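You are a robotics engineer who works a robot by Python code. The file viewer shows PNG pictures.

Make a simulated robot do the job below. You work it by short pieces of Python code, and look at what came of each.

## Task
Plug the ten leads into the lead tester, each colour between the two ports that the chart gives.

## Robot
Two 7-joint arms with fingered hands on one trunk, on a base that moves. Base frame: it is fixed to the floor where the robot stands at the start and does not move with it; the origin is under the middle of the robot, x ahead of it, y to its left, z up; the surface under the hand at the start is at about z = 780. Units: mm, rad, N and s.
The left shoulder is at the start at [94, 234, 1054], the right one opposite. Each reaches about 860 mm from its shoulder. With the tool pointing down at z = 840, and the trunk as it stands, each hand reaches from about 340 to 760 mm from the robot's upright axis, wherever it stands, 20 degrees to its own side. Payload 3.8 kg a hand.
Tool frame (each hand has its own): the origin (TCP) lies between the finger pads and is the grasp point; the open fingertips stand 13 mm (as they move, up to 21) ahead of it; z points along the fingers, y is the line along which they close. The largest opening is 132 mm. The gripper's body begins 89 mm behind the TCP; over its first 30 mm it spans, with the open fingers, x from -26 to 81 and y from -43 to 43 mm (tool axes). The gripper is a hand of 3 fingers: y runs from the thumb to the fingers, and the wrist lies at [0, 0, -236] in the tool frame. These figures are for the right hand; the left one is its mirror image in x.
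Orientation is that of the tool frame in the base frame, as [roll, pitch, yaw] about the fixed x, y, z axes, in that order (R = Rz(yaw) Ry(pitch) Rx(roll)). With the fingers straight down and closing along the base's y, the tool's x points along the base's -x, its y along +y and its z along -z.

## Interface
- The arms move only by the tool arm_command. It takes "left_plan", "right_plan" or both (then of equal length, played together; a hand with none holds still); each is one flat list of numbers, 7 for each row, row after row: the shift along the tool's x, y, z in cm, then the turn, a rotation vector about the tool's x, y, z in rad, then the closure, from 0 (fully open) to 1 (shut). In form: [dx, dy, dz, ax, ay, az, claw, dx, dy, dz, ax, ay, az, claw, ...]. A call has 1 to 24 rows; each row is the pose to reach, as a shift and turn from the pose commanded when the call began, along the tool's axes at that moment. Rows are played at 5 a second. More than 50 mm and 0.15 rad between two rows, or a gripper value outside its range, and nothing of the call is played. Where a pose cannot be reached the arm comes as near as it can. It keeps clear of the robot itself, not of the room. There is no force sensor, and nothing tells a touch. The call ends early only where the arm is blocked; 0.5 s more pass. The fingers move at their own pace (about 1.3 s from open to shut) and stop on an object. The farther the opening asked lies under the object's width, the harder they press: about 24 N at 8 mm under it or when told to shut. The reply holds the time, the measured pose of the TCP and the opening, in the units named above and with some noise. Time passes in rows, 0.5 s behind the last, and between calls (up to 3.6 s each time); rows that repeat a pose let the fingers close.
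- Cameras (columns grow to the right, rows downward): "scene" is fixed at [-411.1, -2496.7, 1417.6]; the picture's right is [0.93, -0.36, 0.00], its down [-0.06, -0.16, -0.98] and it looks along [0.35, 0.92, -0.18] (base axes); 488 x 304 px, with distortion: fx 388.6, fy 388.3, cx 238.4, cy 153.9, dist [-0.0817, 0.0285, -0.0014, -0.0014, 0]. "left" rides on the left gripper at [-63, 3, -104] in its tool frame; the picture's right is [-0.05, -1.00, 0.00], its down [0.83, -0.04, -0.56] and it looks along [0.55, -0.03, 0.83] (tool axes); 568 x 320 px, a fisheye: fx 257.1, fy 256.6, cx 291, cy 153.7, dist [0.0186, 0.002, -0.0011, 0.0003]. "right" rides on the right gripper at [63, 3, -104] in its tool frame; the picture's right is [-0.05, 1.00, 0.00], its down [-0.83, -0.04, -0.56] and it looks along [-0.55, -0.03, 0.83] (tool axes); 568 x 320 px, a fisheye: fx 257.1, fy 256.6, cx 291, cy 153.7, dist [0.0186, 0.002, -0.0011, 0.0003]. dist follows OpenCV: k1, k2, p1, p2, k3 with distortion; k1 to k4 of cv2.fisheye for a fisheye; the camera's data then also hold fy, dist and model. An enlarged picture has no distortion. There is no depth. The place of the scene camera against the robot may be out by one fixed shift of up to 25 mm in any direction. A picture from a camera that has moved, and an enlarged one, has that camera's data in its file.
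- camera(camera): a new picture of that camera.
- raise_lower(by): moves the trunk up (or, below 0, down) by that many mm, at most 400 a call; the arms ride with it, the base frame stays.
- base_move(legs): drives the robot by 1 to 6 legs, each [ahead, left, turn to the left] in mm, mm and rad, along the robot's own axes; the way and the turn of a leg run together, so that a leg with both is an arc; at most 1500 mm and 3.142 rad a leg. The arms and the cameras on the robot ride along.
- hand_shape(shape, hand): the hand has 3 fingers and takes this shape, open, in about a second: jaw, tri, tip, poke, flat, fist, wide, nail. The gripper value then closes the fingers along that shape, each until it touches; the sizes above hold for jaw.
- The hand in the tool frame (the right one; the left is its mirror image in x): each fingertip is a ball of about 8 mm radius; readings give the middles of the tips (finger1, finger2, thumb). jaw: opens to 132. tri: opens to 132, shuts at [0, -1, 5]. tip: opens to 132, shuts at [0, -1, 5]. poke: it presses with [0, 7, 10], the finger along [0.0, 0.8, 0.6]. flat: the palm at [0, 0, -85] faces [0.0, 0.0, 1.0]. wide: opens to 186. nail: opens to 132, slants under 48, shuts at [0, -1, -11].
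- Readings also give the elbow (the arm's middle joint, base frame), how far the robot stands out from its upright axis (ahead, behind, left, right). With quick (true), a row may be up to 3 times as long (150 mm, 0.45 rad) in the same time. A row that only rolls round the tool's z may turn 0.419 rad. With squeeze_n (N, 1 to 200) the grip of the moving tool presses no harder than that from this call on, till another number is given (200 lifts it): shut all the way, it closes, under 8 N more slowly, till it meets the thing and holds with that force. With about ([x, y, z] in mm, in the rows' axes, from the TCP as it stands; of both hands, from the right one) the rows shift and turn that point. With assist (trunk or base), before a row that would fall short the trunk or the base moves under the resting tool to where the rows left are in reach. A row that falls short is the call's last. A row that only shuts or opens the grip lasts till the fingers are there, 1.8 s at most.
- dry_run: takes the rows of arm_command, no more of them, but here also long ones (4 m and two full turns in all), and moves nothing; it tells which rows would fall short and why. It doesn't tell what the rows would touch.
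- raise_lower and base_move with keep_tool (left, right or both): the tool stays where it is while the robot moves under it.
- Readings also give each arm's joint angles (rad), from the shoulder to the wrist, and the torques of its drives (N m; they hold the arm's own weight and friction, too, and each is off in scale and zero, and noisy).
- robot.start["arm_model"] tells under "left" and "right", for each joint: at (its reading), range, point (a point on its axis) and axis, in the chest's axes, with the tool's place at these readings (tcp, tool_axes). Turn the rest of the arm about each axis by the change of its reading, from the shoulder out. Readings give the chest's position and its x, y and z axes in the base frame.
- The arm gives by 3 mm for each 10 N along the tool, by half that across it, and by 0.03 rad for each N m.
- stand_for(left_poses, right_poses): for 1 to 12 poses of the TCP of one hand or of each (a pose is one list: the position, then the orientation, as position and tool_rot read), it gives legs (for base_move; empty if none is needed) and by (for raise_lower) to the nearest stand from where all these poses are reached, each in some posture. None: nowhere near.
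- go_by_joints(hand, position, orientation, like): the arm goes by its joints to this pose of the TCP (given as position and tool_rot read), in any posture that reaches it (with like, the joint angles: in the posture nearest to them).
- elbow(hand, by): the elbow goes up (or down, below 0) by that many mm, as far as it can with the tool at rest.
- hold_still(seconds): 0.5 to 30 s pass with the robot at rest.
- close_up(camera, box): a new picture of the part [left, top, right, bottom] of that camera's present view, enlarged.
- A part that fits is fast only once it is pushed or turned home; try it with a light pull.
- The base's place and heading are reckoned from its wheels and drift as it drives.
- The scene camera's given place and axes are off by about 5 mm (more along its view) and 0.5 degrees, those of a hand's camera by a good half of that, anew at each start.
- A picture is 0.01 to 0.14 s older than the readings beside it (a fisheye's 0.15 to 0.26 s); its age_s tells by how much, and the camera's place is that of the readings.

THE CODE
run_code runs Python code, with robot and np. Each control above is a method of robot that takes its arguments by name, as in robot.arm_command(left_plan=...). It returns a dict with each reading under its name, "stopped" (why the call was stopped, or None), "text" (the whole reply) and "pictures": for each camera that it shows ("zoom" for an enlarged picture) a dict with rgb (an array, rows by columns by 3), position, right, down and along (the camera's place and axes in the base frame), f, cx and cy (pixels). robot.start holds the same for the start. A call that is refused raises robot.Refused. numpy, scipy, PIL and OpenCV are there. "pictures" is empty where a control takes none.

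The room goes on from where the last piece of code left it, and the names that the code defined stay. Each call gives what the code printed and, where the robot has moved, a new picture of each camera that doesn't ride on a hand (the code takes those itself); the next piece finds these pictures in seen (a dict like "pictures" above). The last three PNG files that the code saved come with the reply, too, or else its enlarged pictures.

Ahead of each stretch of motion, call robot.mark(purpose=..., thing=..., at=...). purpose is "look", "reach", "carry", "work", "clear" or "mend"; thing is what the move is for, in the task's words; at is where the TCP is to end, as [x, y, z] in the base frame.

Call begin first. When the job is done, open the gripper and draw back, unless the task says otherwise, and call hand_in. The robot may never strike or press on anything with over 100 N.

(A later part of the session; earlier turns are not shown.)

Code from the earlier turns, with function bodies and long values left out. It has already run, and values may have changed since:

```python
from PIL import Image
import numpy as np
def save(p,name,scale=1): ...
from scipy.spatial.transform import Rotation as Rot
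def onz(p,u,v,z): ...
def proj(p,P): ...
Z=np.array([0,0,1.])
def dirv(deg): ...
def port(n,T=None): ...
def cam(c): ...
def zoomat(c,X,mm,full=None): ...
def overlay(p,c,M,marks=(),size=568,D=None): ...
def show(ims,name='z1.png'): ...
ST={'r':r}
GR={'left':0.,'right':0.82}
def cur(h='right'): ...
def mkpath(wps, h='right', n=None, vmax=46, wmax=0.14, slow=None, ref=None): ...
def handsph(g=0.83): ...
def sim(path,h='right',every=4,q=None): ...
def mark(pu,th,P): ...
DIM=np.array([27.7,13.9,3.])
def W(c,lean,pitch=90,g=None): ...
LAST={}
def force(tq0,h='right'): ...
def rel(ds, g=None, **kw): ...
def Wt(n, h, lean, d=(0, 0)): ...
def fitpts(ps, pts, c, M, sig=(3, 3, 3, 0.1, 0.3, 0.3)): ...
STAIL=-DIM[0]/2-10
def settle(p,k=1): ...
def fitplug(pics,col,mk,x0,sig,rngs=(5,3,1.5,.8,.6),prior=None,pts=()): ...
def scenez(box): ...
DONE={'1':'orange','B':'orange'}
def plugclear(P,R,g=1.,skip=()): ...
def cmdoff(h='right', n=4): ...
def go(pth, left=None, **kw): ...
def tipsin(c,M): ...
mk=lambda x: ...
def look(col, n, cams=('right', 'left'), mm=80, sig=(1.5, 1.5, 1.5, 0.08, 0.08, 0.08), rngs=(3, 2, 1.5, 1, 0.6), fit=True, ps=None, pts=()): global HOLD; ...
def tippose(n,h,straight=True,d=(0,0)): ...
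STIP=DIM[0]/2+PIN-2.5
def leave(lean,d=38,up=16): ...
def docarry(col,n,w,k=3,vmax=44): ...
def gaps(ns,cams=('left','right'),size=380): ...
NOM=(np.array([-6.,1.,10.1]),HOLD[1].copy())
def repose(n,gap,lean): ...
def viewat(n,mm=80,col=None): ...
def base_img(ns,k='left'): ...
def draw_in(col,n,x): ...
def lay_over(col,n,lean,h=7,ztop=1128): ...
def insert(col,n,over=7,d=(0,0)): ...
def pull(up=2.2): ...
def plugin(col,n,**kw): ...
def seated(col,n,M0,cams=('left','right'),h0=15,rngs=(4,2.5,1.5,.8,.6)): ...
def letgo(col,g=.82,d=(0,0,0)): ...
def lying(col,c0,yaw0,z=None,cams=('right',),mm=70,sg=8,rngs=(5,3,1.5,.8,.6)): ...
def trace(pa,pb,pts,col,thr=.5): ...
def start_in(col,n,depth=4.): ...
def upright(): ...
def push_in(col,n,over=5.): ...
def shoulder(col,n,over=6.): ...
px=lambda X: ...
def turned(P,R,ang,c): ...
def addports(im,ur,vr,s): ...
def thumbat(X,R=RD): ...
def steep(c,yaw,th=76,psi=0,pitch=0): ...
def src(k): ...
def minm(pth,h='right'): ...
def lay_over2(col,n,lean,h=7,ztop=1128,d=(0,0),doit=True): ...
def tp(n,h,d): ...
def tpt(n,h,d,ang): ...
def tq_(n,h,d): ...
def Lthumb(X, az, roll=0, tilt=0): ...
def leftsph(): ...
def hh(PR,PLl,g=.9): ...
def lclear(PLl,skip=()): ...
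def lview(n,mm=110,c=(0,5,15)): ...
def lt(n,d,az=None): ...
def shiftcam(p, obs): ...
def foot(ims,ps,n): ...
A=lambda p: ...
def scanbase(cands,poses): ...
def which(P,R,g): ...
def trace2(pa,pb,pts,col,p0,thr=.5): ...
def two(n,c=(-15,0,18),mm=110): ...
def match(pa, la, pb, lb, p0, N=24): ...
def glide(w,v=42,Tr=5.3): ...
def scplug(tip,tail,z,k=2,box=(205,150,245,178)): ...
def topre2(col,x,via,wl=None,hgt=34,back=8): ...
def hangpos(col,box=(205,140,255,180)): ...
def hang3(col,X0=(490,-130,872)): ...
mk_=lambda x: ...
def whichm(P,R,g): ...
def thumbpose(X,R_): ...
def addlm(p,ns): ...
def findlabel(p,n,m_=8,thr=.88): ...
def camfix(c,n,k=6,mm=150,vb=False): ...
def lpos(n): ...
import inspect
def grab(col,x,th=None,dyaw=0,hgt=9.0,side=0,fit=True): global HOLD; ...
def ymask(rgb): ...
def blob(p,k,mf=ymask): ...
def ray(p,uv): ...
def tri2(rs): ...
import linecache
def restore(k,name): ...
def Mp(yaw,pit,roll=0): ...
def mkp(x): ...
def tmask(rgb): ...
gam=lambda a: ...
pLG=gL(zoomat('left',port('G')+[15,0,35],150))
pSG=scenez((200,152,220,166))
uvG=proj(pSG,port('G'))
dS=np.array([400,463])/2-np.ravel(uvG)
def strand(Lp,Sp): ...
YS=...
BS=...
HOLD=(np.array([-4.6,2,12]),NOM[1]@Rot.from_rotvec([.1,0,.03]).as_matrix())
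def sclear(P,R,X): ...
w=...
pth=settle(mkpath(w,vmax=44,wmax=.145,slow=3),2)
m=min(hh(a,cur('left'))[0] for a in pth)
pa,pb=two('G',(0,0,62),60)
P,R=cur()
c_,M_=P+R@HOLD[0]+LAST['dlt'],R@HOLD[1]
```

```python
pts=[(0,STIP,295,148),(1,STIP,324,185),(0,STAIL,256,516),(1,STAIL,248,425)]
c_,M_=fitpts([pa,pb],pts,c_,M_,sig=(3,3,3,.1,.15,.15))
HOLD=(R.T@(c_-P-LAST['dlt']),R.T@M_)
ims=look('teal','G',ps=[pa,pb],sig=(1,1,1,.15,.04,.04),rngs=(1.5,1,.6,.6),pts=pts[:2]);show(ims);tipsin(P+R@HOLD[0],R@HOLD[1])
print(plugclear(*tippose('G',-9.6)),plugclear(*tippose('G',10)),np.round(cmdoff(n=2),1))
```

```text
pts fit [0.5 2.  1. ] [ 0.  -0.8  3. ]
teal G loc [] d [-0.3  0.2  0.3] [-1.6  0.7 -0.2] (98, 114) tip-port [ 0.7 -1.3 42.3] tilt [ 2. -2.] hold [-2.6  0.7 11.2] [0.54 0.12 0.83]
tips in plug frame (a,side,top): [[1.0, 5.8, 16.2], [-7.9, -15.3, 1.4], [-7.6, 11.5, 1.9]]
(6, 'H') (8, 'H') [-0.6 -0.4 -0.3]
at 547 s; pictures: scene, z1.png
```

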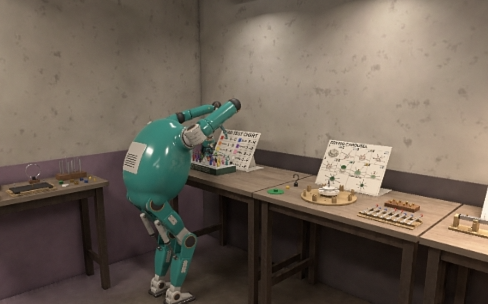

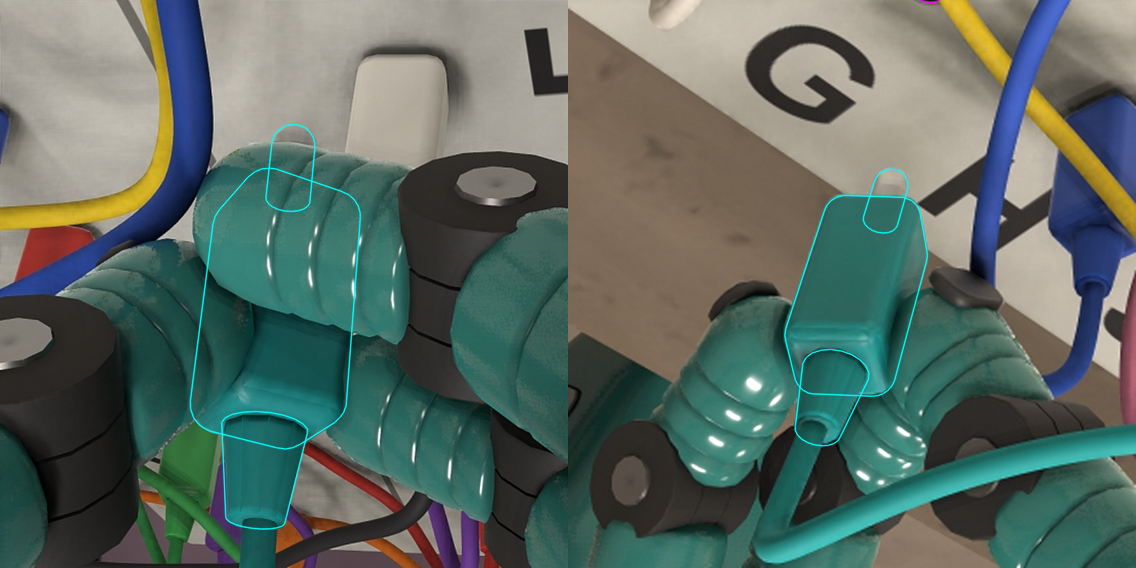

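```python
mark('carry','teal lead',tippose('G',-9.6)[0])
go(settle(mkpath([tippose('G',7)],vmax=12,wmax=.05,slow=4),2))
pa,pb=two('G',(0,0,22),80)
ims=look('teal','G',ps=[pa,pb],sig=(1,1,1,.05,.04,.04),rngs=(1.5,1,.6,.6));show(foot(ims,(pa,pb),'G'));save(scenez((200,152,220,166)),'s.png',2)
```

```text
right t 549.1 pinch [416.9   3.4 869.5] w 4.1 q [ 2.42  0.67 -1.95  2.04 -1.96  0.52  2.41] el [ 362. -370. 1237.] stopped None
ports seen 2 4 dlt [-0.5  0.5  0. ]
teal G loc [] d [ 0.7 -1.3 -1.6] [1.3 0.6 2.7] (97, 111) tip-port [ 1.  -0.3  6.3] tilt [ 2.2 -1.5] hold [-3.9  1.2 12.8] [0.56 0.07 0.83]
t face 226.69147253128034
at 549 s; pictures: scene, z1.png, s.png
```

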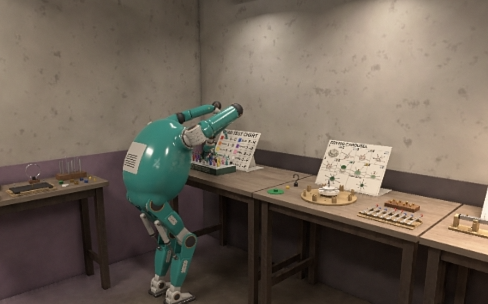

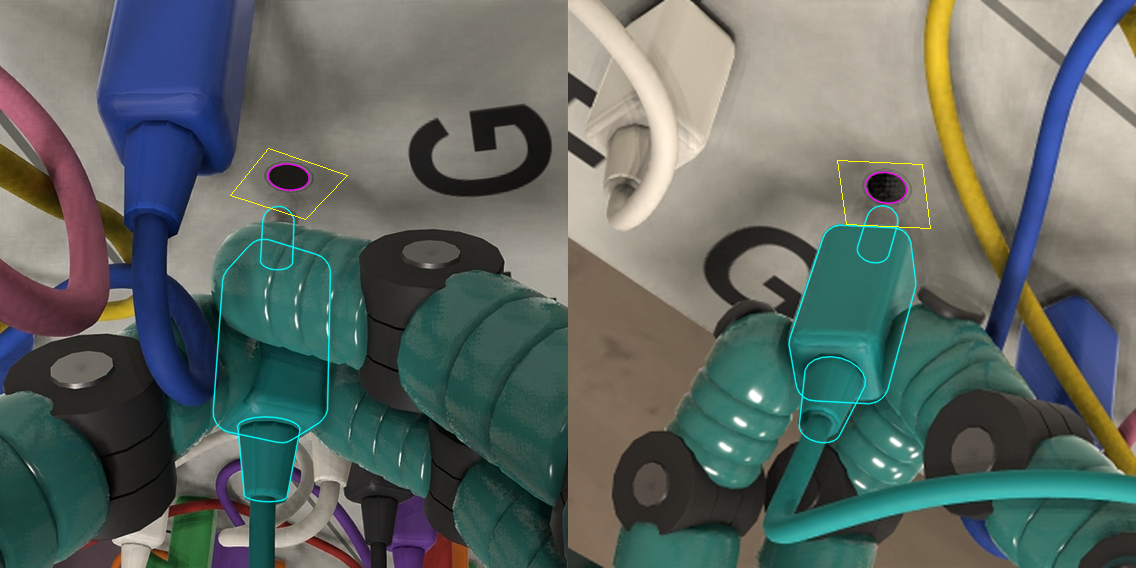

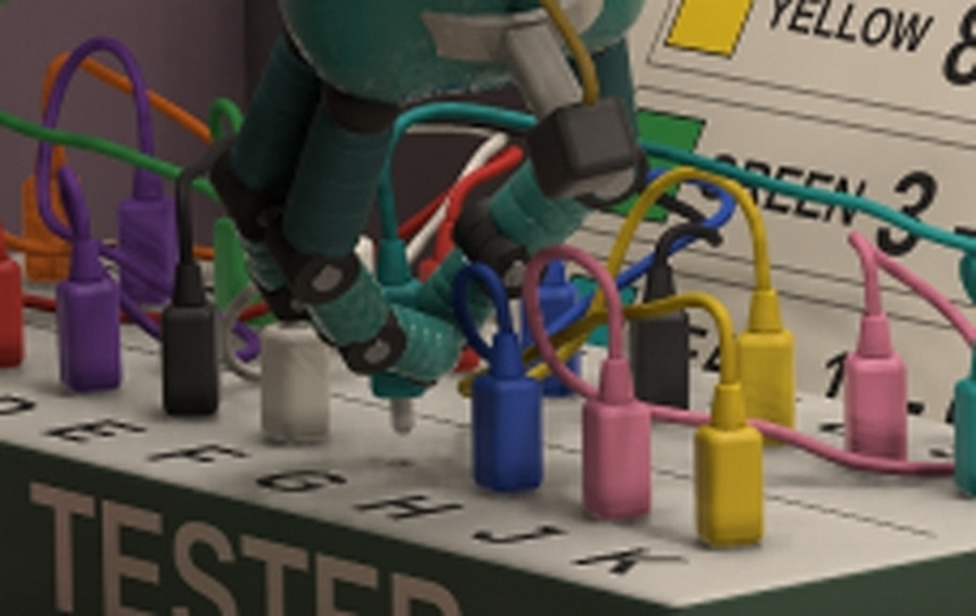

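```python
ims=start_in('teal','G',depth=4.5);show(ims)
```

```text
right t 551.0 pinch [417.5   4.6 859.3] w 3.0 q [ 2.37  0.68 -1.94  2.03 -1.98  0.48  2.4 ] el [ 367. -376. 1224.] stopped None
start: lag [0.4 1.7 0.5] F [ 0.9 -0.5  2.6]
teal G [(3, [-0.5, -0.2, 0.5]), (1, [-0.1, -0.1, -0.2])] gap 7.11 off [-0.1 -0. ] tilt [ 0.8 -2.4] (98, 107)
tips in plug frame (a,side,top): [[1.2, 12.7, 14.9], [-6.9, -13.3, 3.9], [-5.2, 11.1, 3.5]]
at 551 s; pictures: scene, z1.png
```

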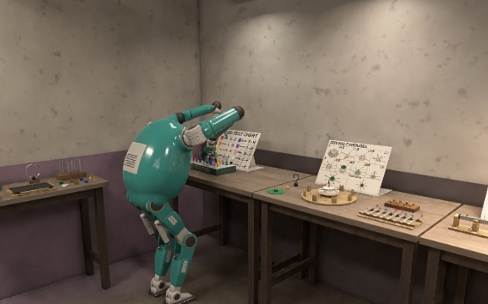

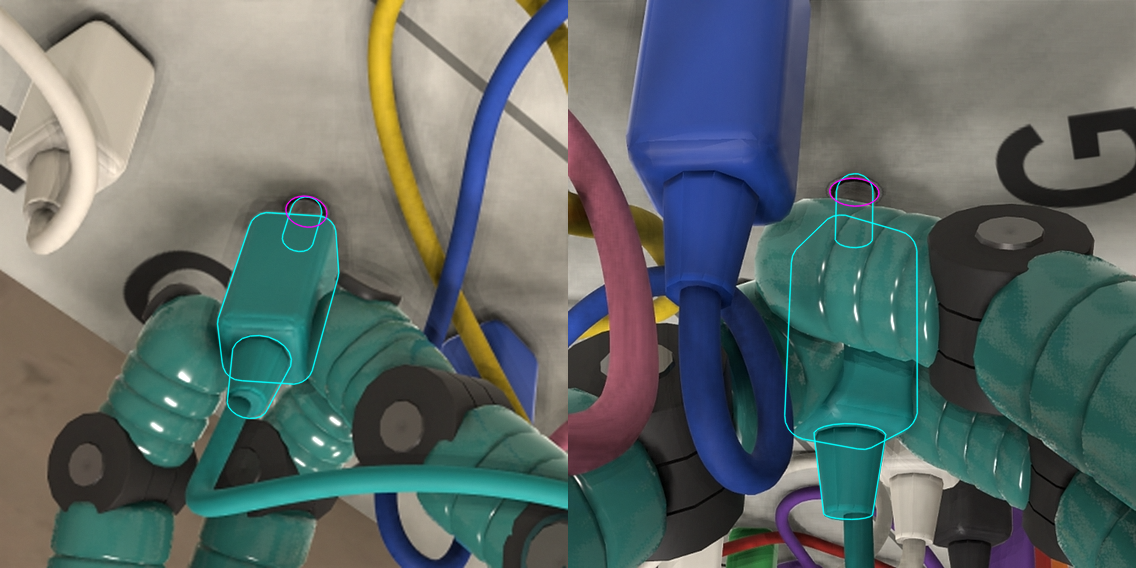

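```python
ims=push_in('teal','G',over=6.5);show(ims)
```

```text
e [ 0.4 -1.1  0. ] off [ 0.1 -1.  -0.3]
right t 552.8 pinch [417.    2.  851.7] w 3.0 q [ 2.35  0.68 -1.95  2.03 -2.04  0.48  2.43] el [ 369. -378. 1215.] stopped None
F [ 0.4  0.4 10.4]
teal G [(3, [-0.5, -0.2, 0.4]), (0, [0.0, 0.0, 0.0])] gap -0.07 off [-0.1  0.1] tilt [5.5 0.5] (82, 102)
tips in plug frame (a,side,top): [[-0.3, 16.2, 14.6], [-8.0, -12.0, 4.6], [-5.6, 12.1, 3.6]]
at 553 s; pictures: scene, z1.png
```

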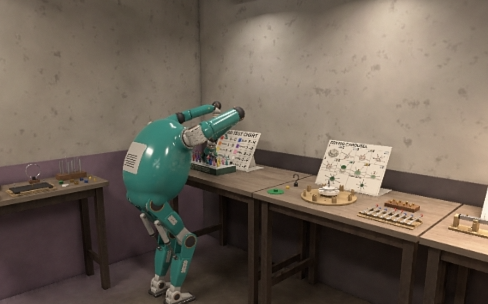

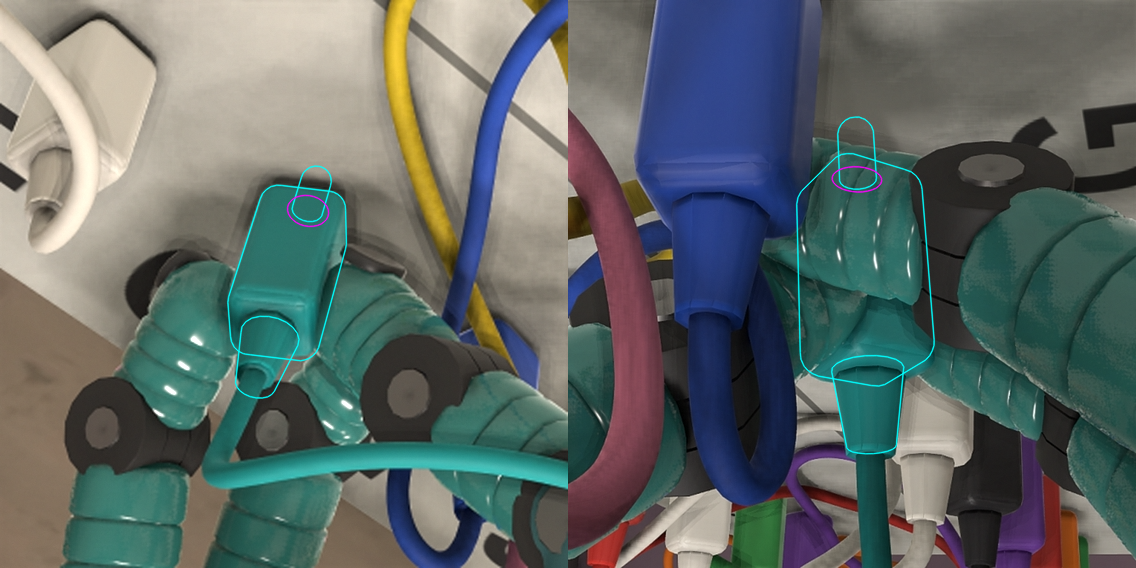

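```python
M0=LAST['seat'][2];g,no,e=camfix('left','G',14);print(no,e);p=g(zoomat('left',port('G')+Z*16,44))
t=M0[:,2]*[1,1,0];t/=np.linalg.norm(t);M1=np.stack([-Z,np.cross(t,-Z),t],1)
def mk(x): M=Rot.from_rotvec(x[1:4]).as_matrix()@M1;return port('G')-M[:,0]*x[0]+[x[4],x[5],0],M,DIM
x,q=fitplug([p],'teal',mk,np.array([14,0,0,0,0,0]),np.array([2,.06,.06,.2,.25,.25]),(2,1,.6,.5));c_,M_,_=mk(x)
print('gap %.2f'%(x[0]-DIM[0]/2),np.round(x[4:],2),np.round(np.degrees(M_[:2,0]),1),q)
show([gam(p['rgb']),overlay(p,c_,M_)]);save(scenez((203,156,215,165)),'s.png',2)
```

```text
3 [-0.52672923 -0.16627108  0.3907578 ]
gap 0.64 [-0.08  0.05] [ 1.5 -2.2] (71, 81)
at 553 s; pictures: z1.png, s.png
```

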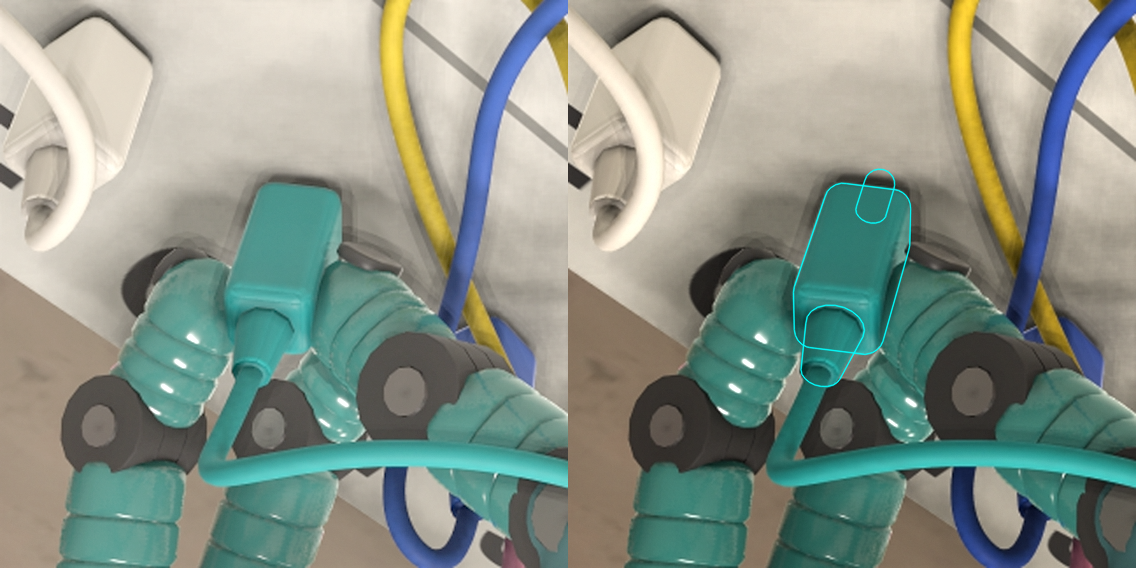

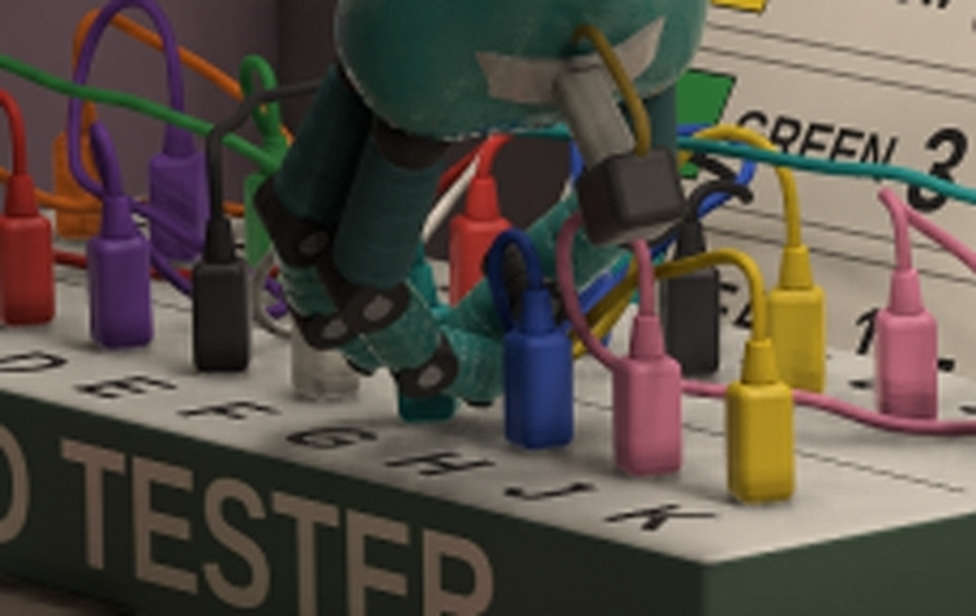

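```python
LAST['seat']=(x[0]-DIM[0]/2,c_,M_);e=upright();print(e);rel([e*.6-Z*1.5,e-Z*3,e-Z*3,e-Z*3]);print('F',force(LAST['tq']))
g,no,e=camfix('left','G',14);print(no,e);p=g(zoomat('left',port('G')+Z*16,44))
x,q=fitplug([p],'teal',mk,np.array([14,0,0,0,0,0]),np.array([2,.06,.06,.2,.25,.25]),(2,1,.6,.5));c_,M_,_=mk(x)
print('gap %.2f'%(x[0]-DIM[0]/2),np.round(x[4:],2),np.round(np.degrees(M_[:2,0]),1),q)
show([gam(p['rgb']),overlay(p,c_,M_)])
```

```text
[ 0.52542316 -0.77835403  0.        ]
right t 553.7 pinch [417.8   1.7 850.3] w 2.9 q [ 2.34  0.68 -1.95  2.03 -2.05  0.48  2.44] el [ 368. -377. 1213.] stopped None
F [ 1.1  0.4 14.1]
3 [ 0.54925513  0.3001705  -0.5524313 ]
gap 0.39 [-0.07  0.05] [ 0.9 -1.2] (70, 79)
at 554 s; pictures: scene, z1.png
```

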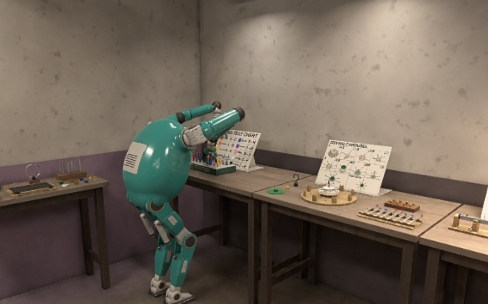

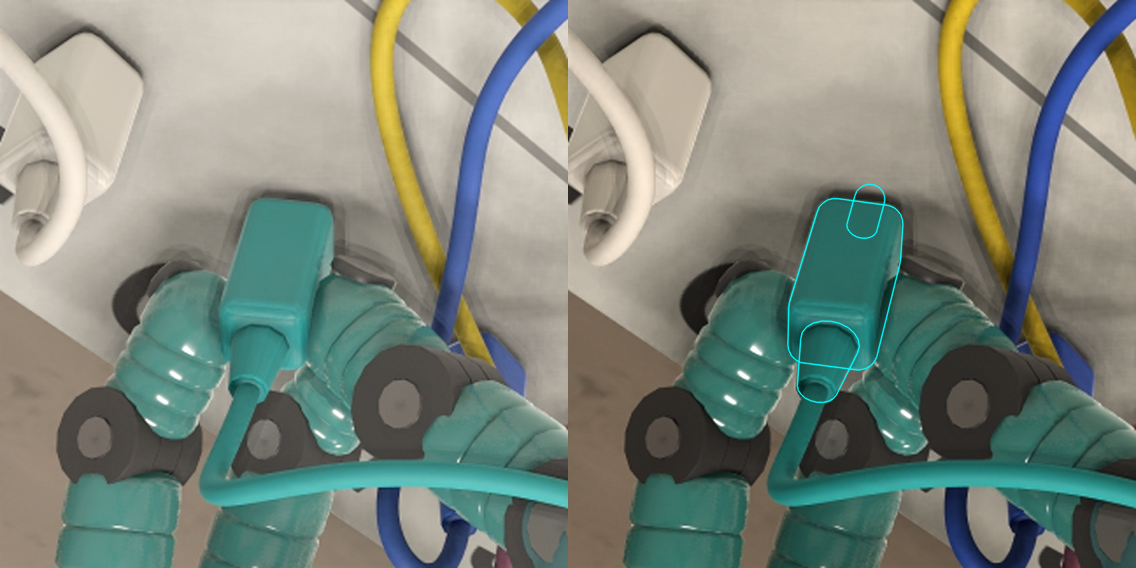

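```python
def gap1(n,ps,tl=.03):
    col=DONE.get(n,'teal');bst=None
    for yw in(0,22,45,67):
        t=dirv(yw);M0=np.stack([-Z,np.cross(t,-Z),t],1)
        def mk(x): M=Rot.from_rotvec(x[1:4]).as_matrix()@M0;return port(n)-M[:,0]*x[0]+[x[4],x[5],0],M,DIM
        x,q=fitplug(ps,col,mk,np.array([14.2,0,0,0,0,0]),np.array([2,tl,tl,.3,.2,.2]),(2,1,.6,.5))
        if bst is None or q[0]>bst[1][0]: bst=(x,q,mk(x))
    x,q,(c,M,_)=bst;print(col,n,'gap %.2f'%(x[0]-DIM[0]/2),np.round(x[4:],1),'tilt',np.round(np.degrees(M[:2,0]),1),q);return np.vstack([overlay(p,c,M,size=380) for p in ps])
g,no,e=camfix('left','G',14)
show([gap1(n,[g(zoomat('left',port(n)+Z*16,44))]) for n in['G','F','6','8','9']])
```

```text
teal G gap 0.41 [-0.  0.] tilt [ 0.9 -1.2] (70, 79)
white F gap -0.40 [ 0.1 -0. ] tilt [-0.2  0.9] (59, 70)
blue 6 gap -0.41 [ 0.  -0.1] tilt [ 0.2 -0.3] (68, 76)
yellow 8 gap -0.20 [-0.1  0. ] tilt [-0.8 -0.4] (88, 94)
pink 9 gap 0.26 [-0.  0.] tilt [1.1 1.2] (83, 86)
at 554 s; pictures: z1.png
```

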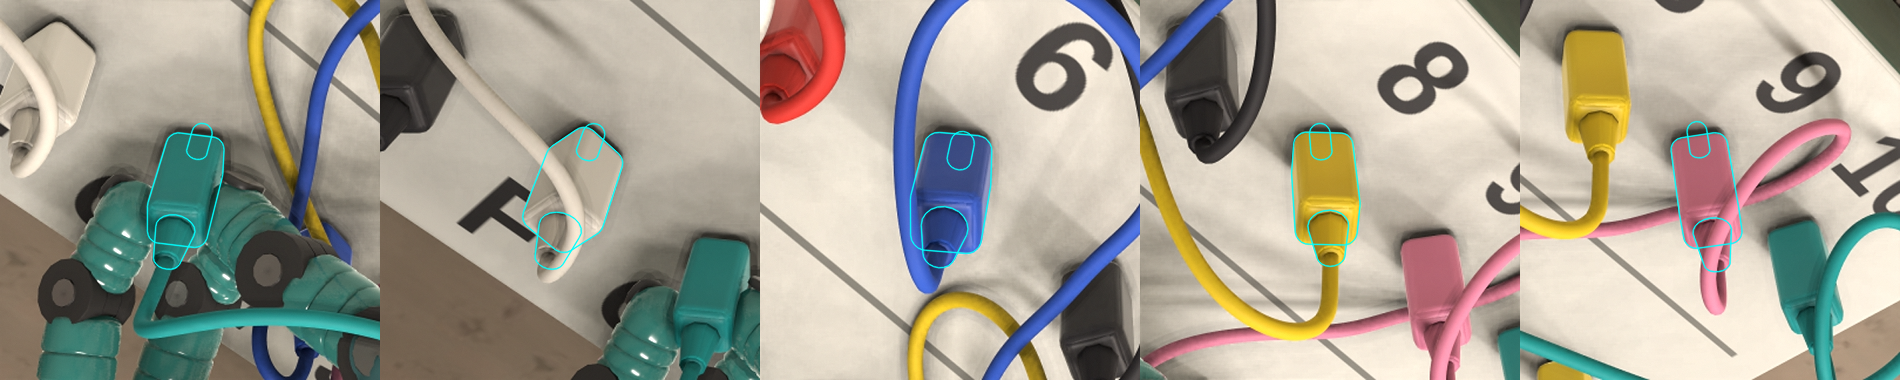

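```python
e=np.array([.8,-1.1,0]);rel([e*.6-Z*1.,e-Z*2.2,e-Z*2.2,e-Z*2.2]);print('F',force(LAST['tq']))
g,no,e=camfix('left','G',14)
show([gap1(n,[g(zoomat('left',port(n)+Z*16,44))]) for n in['G','F']]);print(ST['r']['right_fingertips']);save(scenez((203,156,215,165)),'s.png',2)
```

```text
right t 554.6 pinch [418.5   2.5 848.8] w 3.1 q [ 2.34  0.68 -1.95  2.02 -2.05  0.47  2.43] el [ 369. -377. 1211.] stopped None
F [-0.3  1.6 15.9]
teal G gap -0.02 [-0.  0.] tilt [-0.4 -0.2] (68, 75)
white F gap -0.44 [ 0.1 -0.1] tilt [0.1 1.1] (59, 66)
[[12.0, -2.3, -0.1], [-12.1, 15.9, 6.6], [0.1, -5.3, 1.5]]
at 555 s; pictures: scene, z1.png, s.png
```

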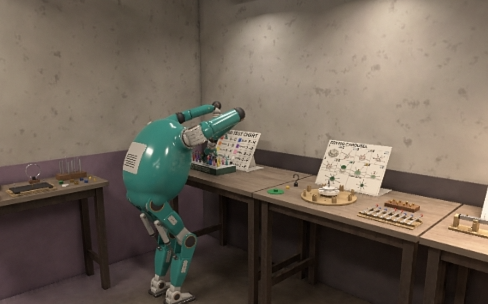

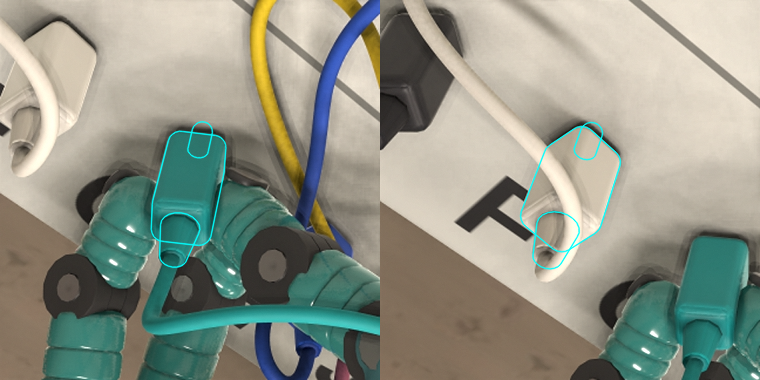

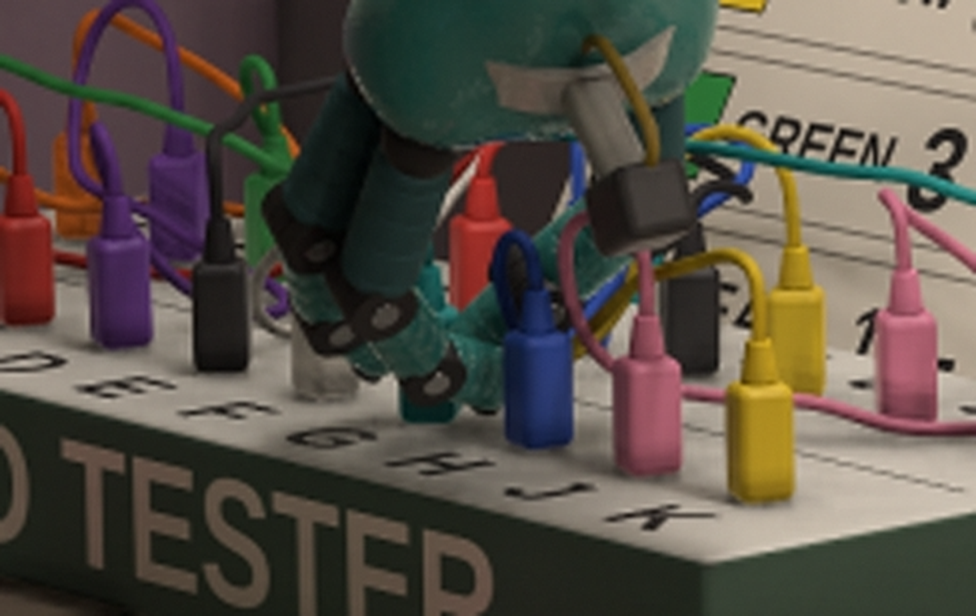

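```python
DONE['G']='teal'
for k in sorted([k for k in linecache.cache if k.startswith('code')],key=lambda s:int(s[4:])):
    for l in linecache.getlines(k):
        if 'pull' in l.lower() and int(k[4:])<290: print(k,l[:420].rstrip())
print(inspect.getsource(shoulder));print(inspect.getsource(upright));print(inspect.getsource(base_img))
```

```text
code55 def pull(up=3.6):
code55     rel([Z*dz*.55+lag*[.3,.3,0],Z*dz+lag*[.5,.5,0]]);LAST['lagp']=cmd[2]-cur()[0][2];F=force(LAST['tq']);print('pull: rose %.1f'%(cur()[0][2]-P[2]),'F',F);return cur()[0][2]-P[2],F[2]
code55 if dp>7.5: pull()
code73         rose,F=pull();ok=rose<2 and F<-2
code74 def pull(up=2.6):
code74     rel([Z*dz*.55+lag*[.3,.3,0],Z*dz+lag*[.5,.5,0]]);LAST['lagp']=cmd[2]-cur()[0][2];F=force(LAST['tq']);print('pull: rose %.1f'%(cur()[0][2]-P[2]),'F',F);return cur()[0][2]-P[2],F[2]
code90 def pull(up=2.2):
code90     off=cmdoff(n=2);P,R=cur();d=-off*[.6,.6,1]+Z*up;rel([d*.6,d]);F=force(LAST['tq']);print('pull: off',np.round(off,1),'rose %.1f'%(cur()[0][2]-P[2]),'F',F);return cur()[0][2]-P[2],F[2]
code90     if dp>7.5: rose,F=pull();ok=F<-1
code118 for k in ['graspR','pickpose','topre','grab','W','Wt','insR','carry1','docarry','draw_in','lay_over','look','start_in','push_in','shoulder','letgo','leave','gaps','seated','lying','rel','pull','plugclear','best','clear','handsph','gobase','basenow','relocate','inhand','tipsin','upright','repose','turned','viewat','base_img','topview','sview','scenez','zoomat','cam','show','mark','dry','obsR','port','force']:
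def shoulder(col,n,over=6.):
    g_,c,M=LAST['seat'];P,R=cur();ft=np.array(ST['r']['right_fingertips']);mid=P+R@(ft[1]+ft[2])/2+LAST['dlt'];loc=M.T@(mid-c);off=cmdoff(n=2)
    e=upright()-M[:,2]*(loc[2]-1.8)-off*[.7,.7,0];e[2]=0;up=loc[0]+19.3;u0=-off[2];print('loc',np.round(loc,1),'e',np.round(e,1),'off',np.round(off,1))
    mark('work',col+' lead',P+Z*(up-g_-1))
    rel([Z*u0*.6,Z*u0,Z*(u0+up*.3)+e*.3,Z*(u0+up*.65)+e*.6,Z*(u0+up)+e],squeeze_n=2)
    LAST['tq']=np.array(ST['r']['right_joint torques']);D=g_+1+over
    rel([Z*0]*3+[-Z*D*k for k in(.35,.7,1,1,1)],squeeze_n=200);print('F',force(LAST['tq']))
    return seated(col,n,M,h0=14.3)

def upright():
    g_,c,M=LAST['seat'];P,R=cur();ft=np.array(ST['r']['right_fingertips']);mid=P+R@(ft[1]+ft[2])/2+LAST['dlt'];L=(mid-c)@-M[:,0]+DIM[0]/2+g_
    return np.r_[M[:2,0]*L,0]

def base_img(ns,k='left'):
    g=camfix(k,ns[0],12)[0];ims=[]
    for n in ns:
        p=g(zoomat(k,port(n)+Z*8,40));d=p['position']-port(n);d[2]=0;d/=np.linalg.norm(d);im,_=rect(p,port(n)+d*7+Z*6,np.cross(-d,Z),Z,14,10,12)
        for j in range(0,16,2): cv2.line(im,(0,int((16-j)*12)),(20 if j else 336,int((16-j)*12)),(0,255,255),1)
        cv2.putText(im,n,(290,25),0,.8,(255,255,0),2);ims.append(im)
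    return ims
at 555 s; pictures: none, as the robot has not moved
```

```python
g,no,e=camfix('left','G',14)
ims=[gap1(n,[g(zoomat('left',port(n)+Z*16,44))]) for n in['A','B','C','E','2','3','5','7','10','9']]
Image.fromarray(np.vstack([np.hstack(ims[:5]),np.hstack(ims[5:])])).save('z.png')
P,R=cur();g0=GR['right'];GR['right']=.83
via=[(P+dirv(225)*8+Z*14,R),(P+dirv(212)*28+Z*38,R),(P+dirv(205)*62+Z*85,R)]
print([plugclear(*a,skip=('G',)) for a in [(P,R,.83)]+mkpath(via,n=12)]);GR['right']=g0
```

```text
green A gap -0.43 [0.1 0.1] tilt [-0.   0.6] (92, 93)
orange B gap 0.15 [0. 0.] tilt [1.  0.8] (82, 82)
red C gap -0.44 [0.  0.1] tilt [-0.2  0.3] (85, 93)
black E gap 0.37 [-0.  -0.1] tilt [-0.4  0.1] (73, 81)
purple 2 gap -0.81 [0.1 0.1] tilt [-0.5  0.2] (75, 75)
green 3 gap -0.68 [ 0.  -0.1] tilt [-0.3  0.1] (85, 85)
red 5 gap -1.41 [ 0.2 -0.3] tilt [0.5 3.4] (38, 62)
black 7 gap 0.56 [ 0.1 -0.1] tilt [-1.2  2. ] (63, 73)
teal 10 gap -0.11 [-0.1 -0. ] tilt [-0.6 -1.1] (72, 89)
pink 9 gap 0.26 [-0.1  0. ] tilt [1.  1.2] (83, 86)
[(8, 'H'), (8, 'H'), (6, 'H'), (5, 'H'), (4, 'H'), (7, 'H'), (15, 'H'), (26, 'H'), (36, 'H'), (45, 'H'), (53, 'H'), (59, 'H'), (63, 'H')]
at 555 s; pictures: z.png
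```

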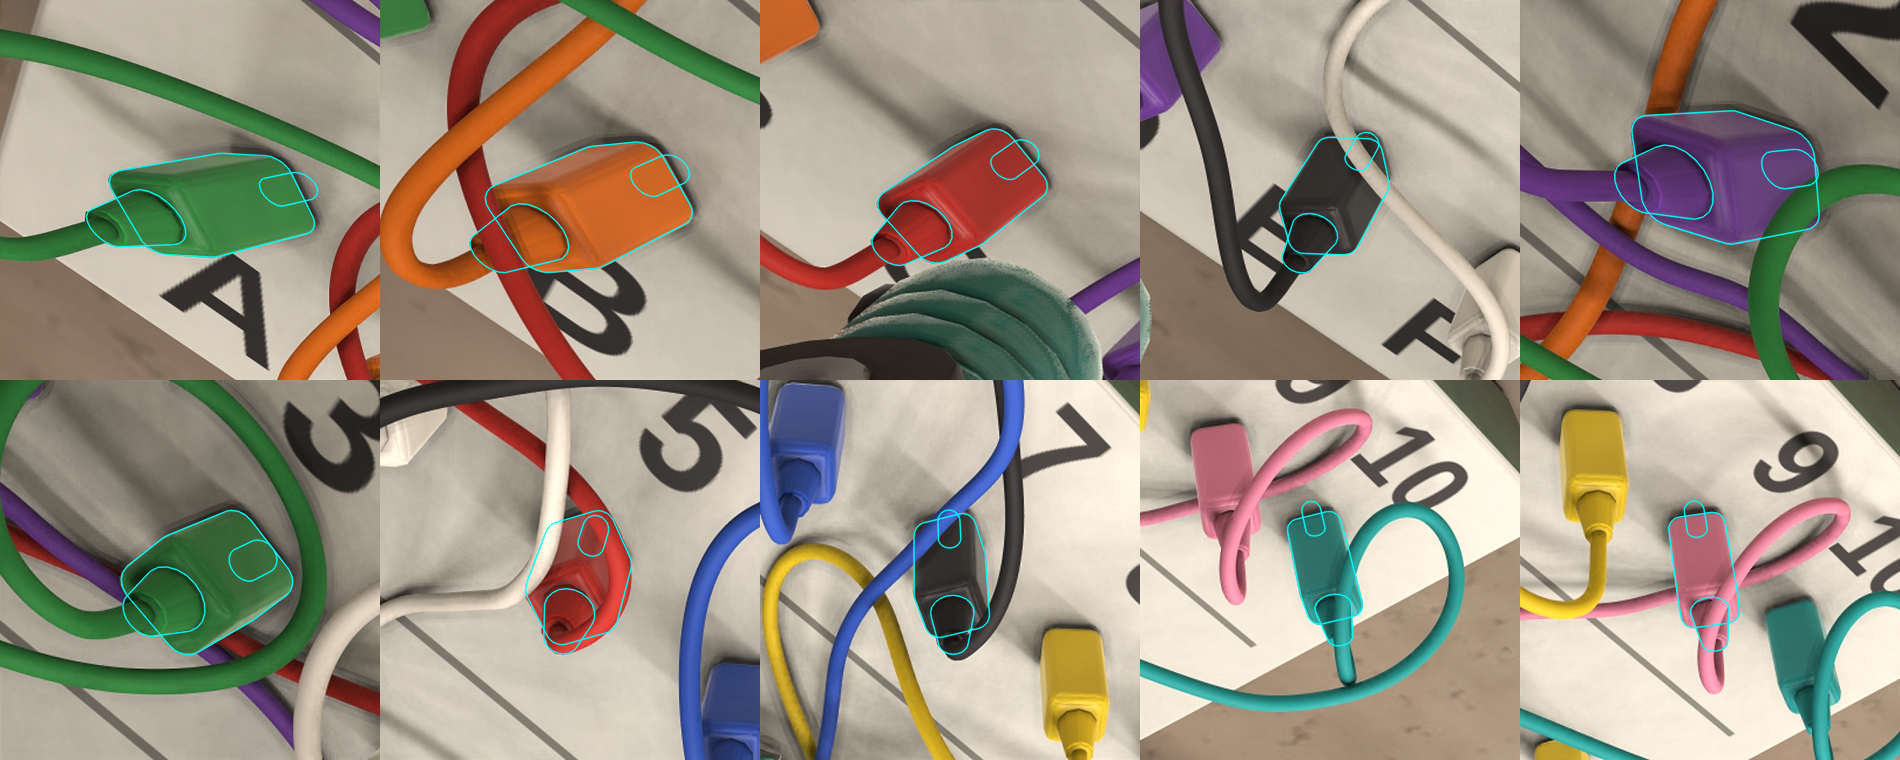

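```python
letgo('teal',g=.83)
P,R=cur()
via=[(P+dirv(222)*8+Z*14,R,.83),(P+dirv(208)*29+Z*36,R,.83),(P+dirv(208)*68+Z*66,R,.8),W((305,-115,940),220,92,0.)]
pth=settle(mkpath(via,vmax=34),3);pth=[via[0]]+pth if np.linalg.norm(pth[0][0]-P)>22 else pth
sim(pth,every=3);print([plugclear(*a) for a in pth[:6]],[round(a[2],2) for a in pth])
mark('clear','teal lead',via[-1][0]);go(pth)
save(cam('right'),'r.png',2.5);save(scenez((180,140,245,178)),'s.png',2.5);save(cam('left'),'l.png',2)
```

```text
right t 556.3 pinch [419.1   2.2 850.4] w 25.2 q [ 2.35  0.67 -1.95  2.02 -2.01  0.48  2.41] el [ 371. -377. 1216.] stopped None
2 [ 2.29  0.83 -1.7   2.23 -1.93  0.73  2.36] e0 m0.29 [ 361. -426. 1210.]
5 [ 1.87  0.84 -1.1   2.51 -1.99  1.42  2.52] e23 m0.00 [ 370. -461. 1103.]
6 [ 1.61  0.64 -0.83  2.51 -2.05  1.87  2.54] e69 m0.00 [ 369. -428. 1012.]
7 [ 1.63  0.64 -0.84  2.51 -2.05  1.94  2.64] e94 m0.00 [ 371. -425. 1016.]
8 [ 1.63  0.63 -0.84  2.51 -2.05  1.94  2.63] e94 m0.00 [ 371. -424. 1015.]
9 [ 1.63  0.63 -0.84  2.51 -2.05  1.94  2.63] e94 m0.00 [ 371. -424. 1015.]
10 [ 1.63  0.63 -0.84  2.51 -2.05  1.94  2.63] e94 m0.00 [ 371. -424. 1015.]
11 rows; clearance {'table': (63, 0), 'tester': (12, 0), 'chart': (185, 0), 'wall': (403, 0), 'hook': (265, 6)}
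[(1, 'G'), (10, 'H'), (31, 'H'), (57, 'H'), (78, 'J'), (95, 'J')] [0.83, 0.83, 0.81, 0.74, 0.48, 0.26, 0.09, 0.0, 0.0, 0.0, 0.0]
!! time: 558.6
left_position: [505.5, 278.5, 1004.7]
left_tool_rot: [-3.14, -0.077, -1.992]
left_width: 132.1
left_shape: jaw
left_fingertips: [[-12.6, 73.4, 5.2], [12.5, 73.6, 4.8], [0.2, -74.4, 5.7]]
left_joint angles: [1.981, 0.986, -1.058, 1.246, -1.443, 1.874, -0.037]
left_joint torques: [19.24, 6
right t 558.6 pinch [328.5 -71.7 934.1] w 97.0 q [ 2.82  0.82 -2.09  2.51 -2.18  0.56  3.01] el [ 284. -397. 1345.] stopped None
at 559 s; pictures: scene, r.png, s.png, l.png
```

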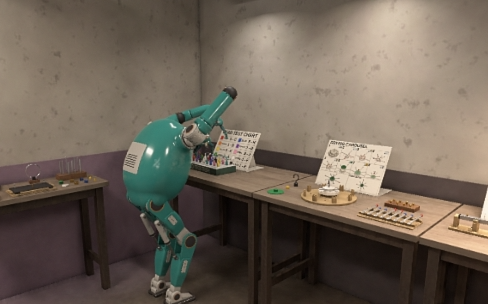

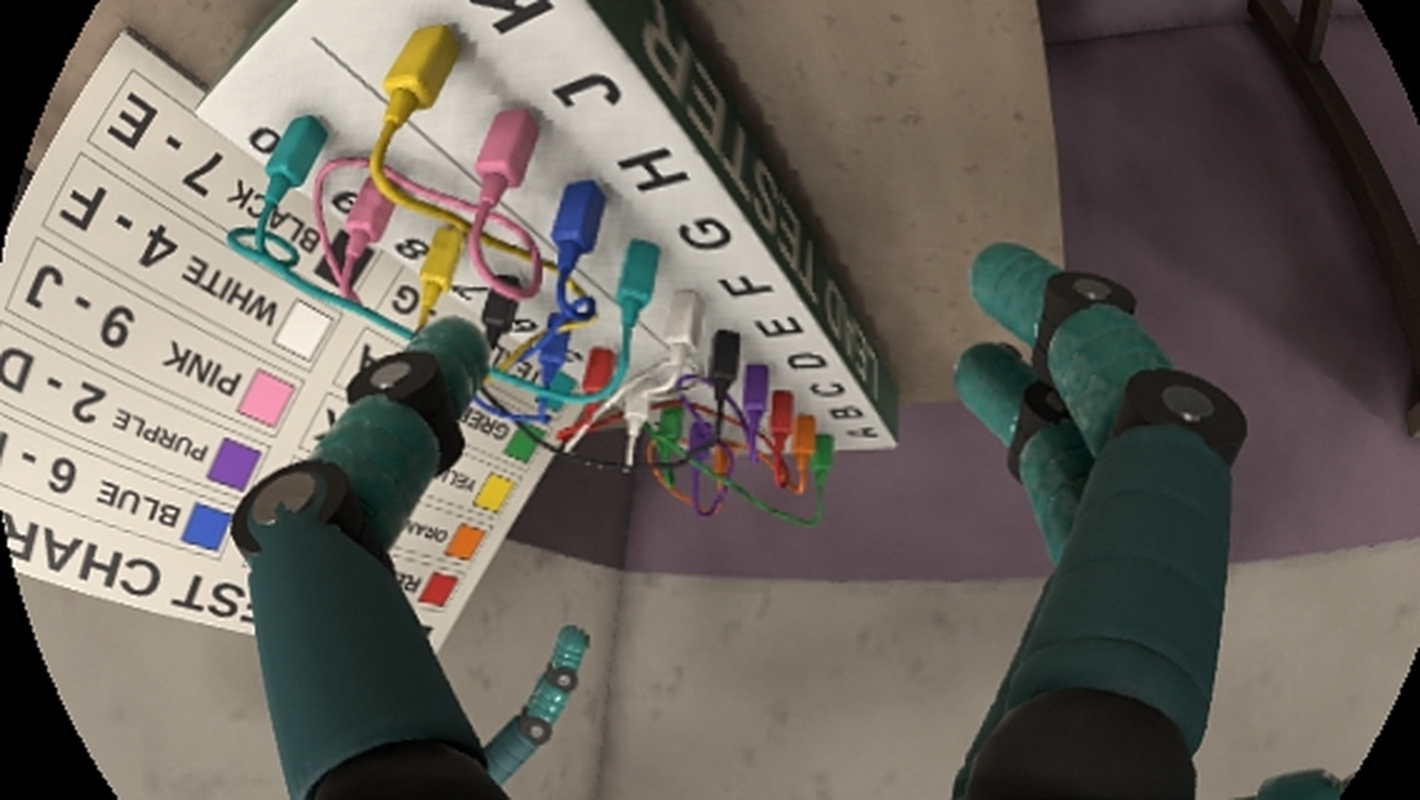

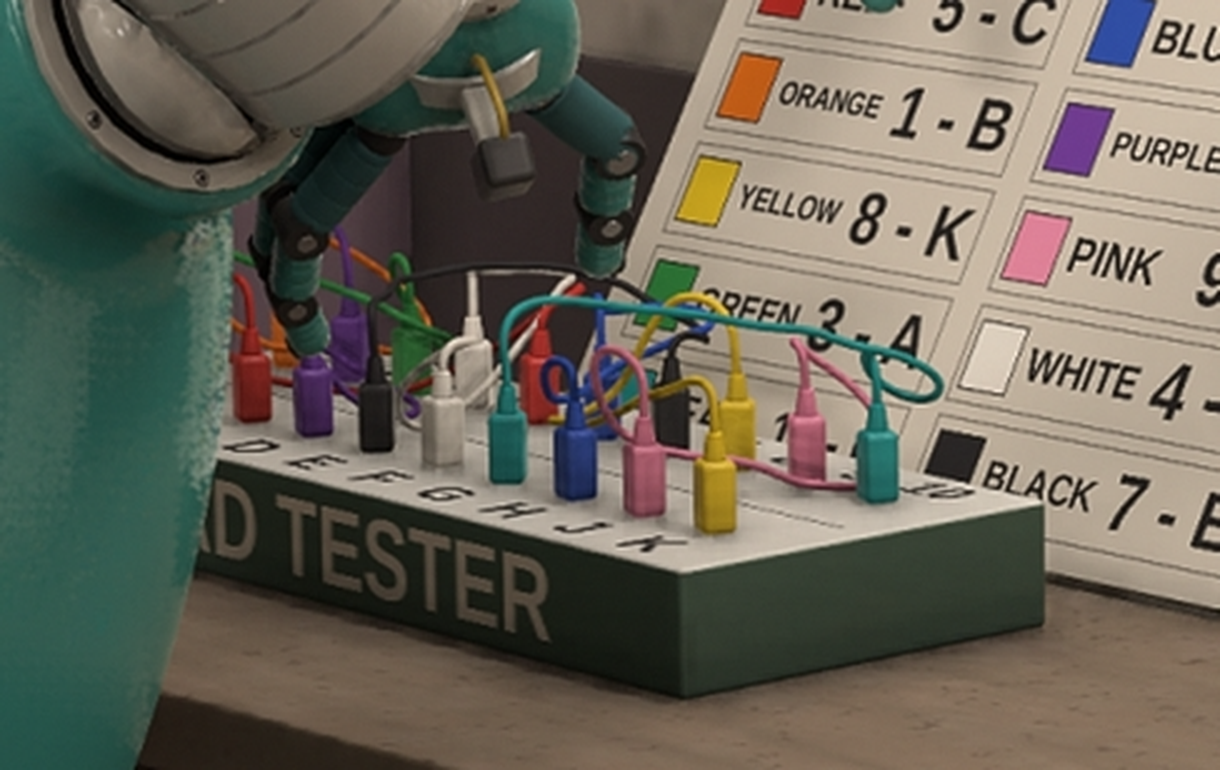

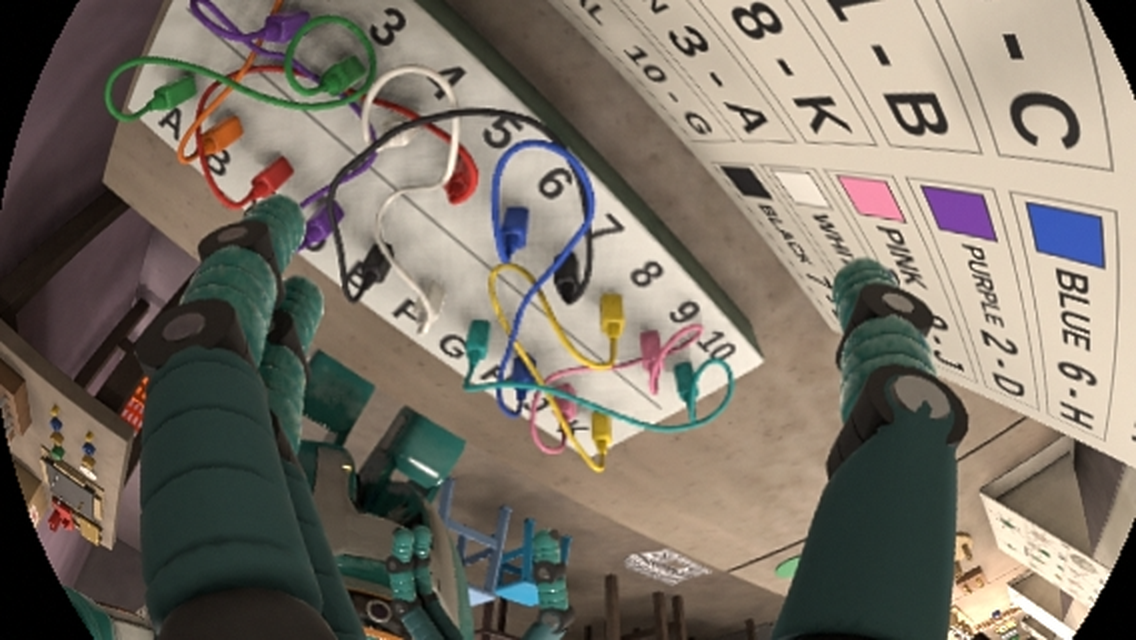

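```python
gR,no,e=camfix('right','H',8,vb=True);gL,no2,e2=camfix('left','H',8,vb=True);print(no,e,no2,e2)
ims=[]
for n in ['K','J','H','G','F','E','10','9','8','7']:
    ims.append(gap1(n,[gR(zoomat('right',port(n)+Z*16,50)),gL(zoomat('left',port(n)+Z*16,44))]))
Image.fromarray(np.hstack(ims[:5])).save('a.png');Image.fromarray(np.hstack(ims[5:])).save('b.png')
```

```text
G 1 (array([1.8, 2.4]), 0.99)
J 1 None
K 1 (array([1.3, 1.2]), 0.98)
8 1 (array([4. , 1.9]), 0.93)
9 1 None
10 1 None
[0.03 0.05 0.05] [-0.8834051  -1.54860407 -0.06739463  0.00075582  0.00490904  0.00137883]
G 1 None
J 1 None
K 1 None
8 1 (array([-2.3, -1.2]), 0.99)
9 1 (array([-2.5, -1.6]), 0.93)
10 1 (array([-2.6, -2.1]), 0.94)
[0.04 0.02 0.03] [ 0.88631888 -1.34296859  0.9328148   0.00205136  0.00109432 -0.00240658]
3 [ 0.6349868  -1.0334126  -1.30842322] 3 [ 0.97538449 -0.23741165 -1.56573627]
yellow K gap -0.33 [0.1 0.1] tilt [-0.  -0.2] (186, 187)
pink J gap -0.40 [-0.   0.2] tilt [-0.2 -0.4] (165, 170)
blue H gap -0.22 [-0.   0.1] tilt [0.5 0.9] (171, 175)
teal G gap -0.35 [-0.  0.] tilt [-0.1 -0. ] (151, 192)
white F gap -0.26 [0. 0.] tilt [-1.  -0.4] (96, 113)
black E gap -0.26 [-0.2 -0.1] tilt [1.2 0.2] (158, 180)
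teal 10 gap -0.19 [0.1 0.1] tilt [-0.2 -0.2] (166, 184)
pink 9 gap 0.20 [-0.1 -0. ] tilt [1.3 1.6] (167, 170)
yellow 8 gap -0.19 [-0.1  0.1] tilt [-0.6 -0.2] (182, 191)
black 7 gap 0.28 [-0.  -0.1] tilt [-1.4  0.6] (136, 154)
at 559 s; pictures: a.png, b.png
```

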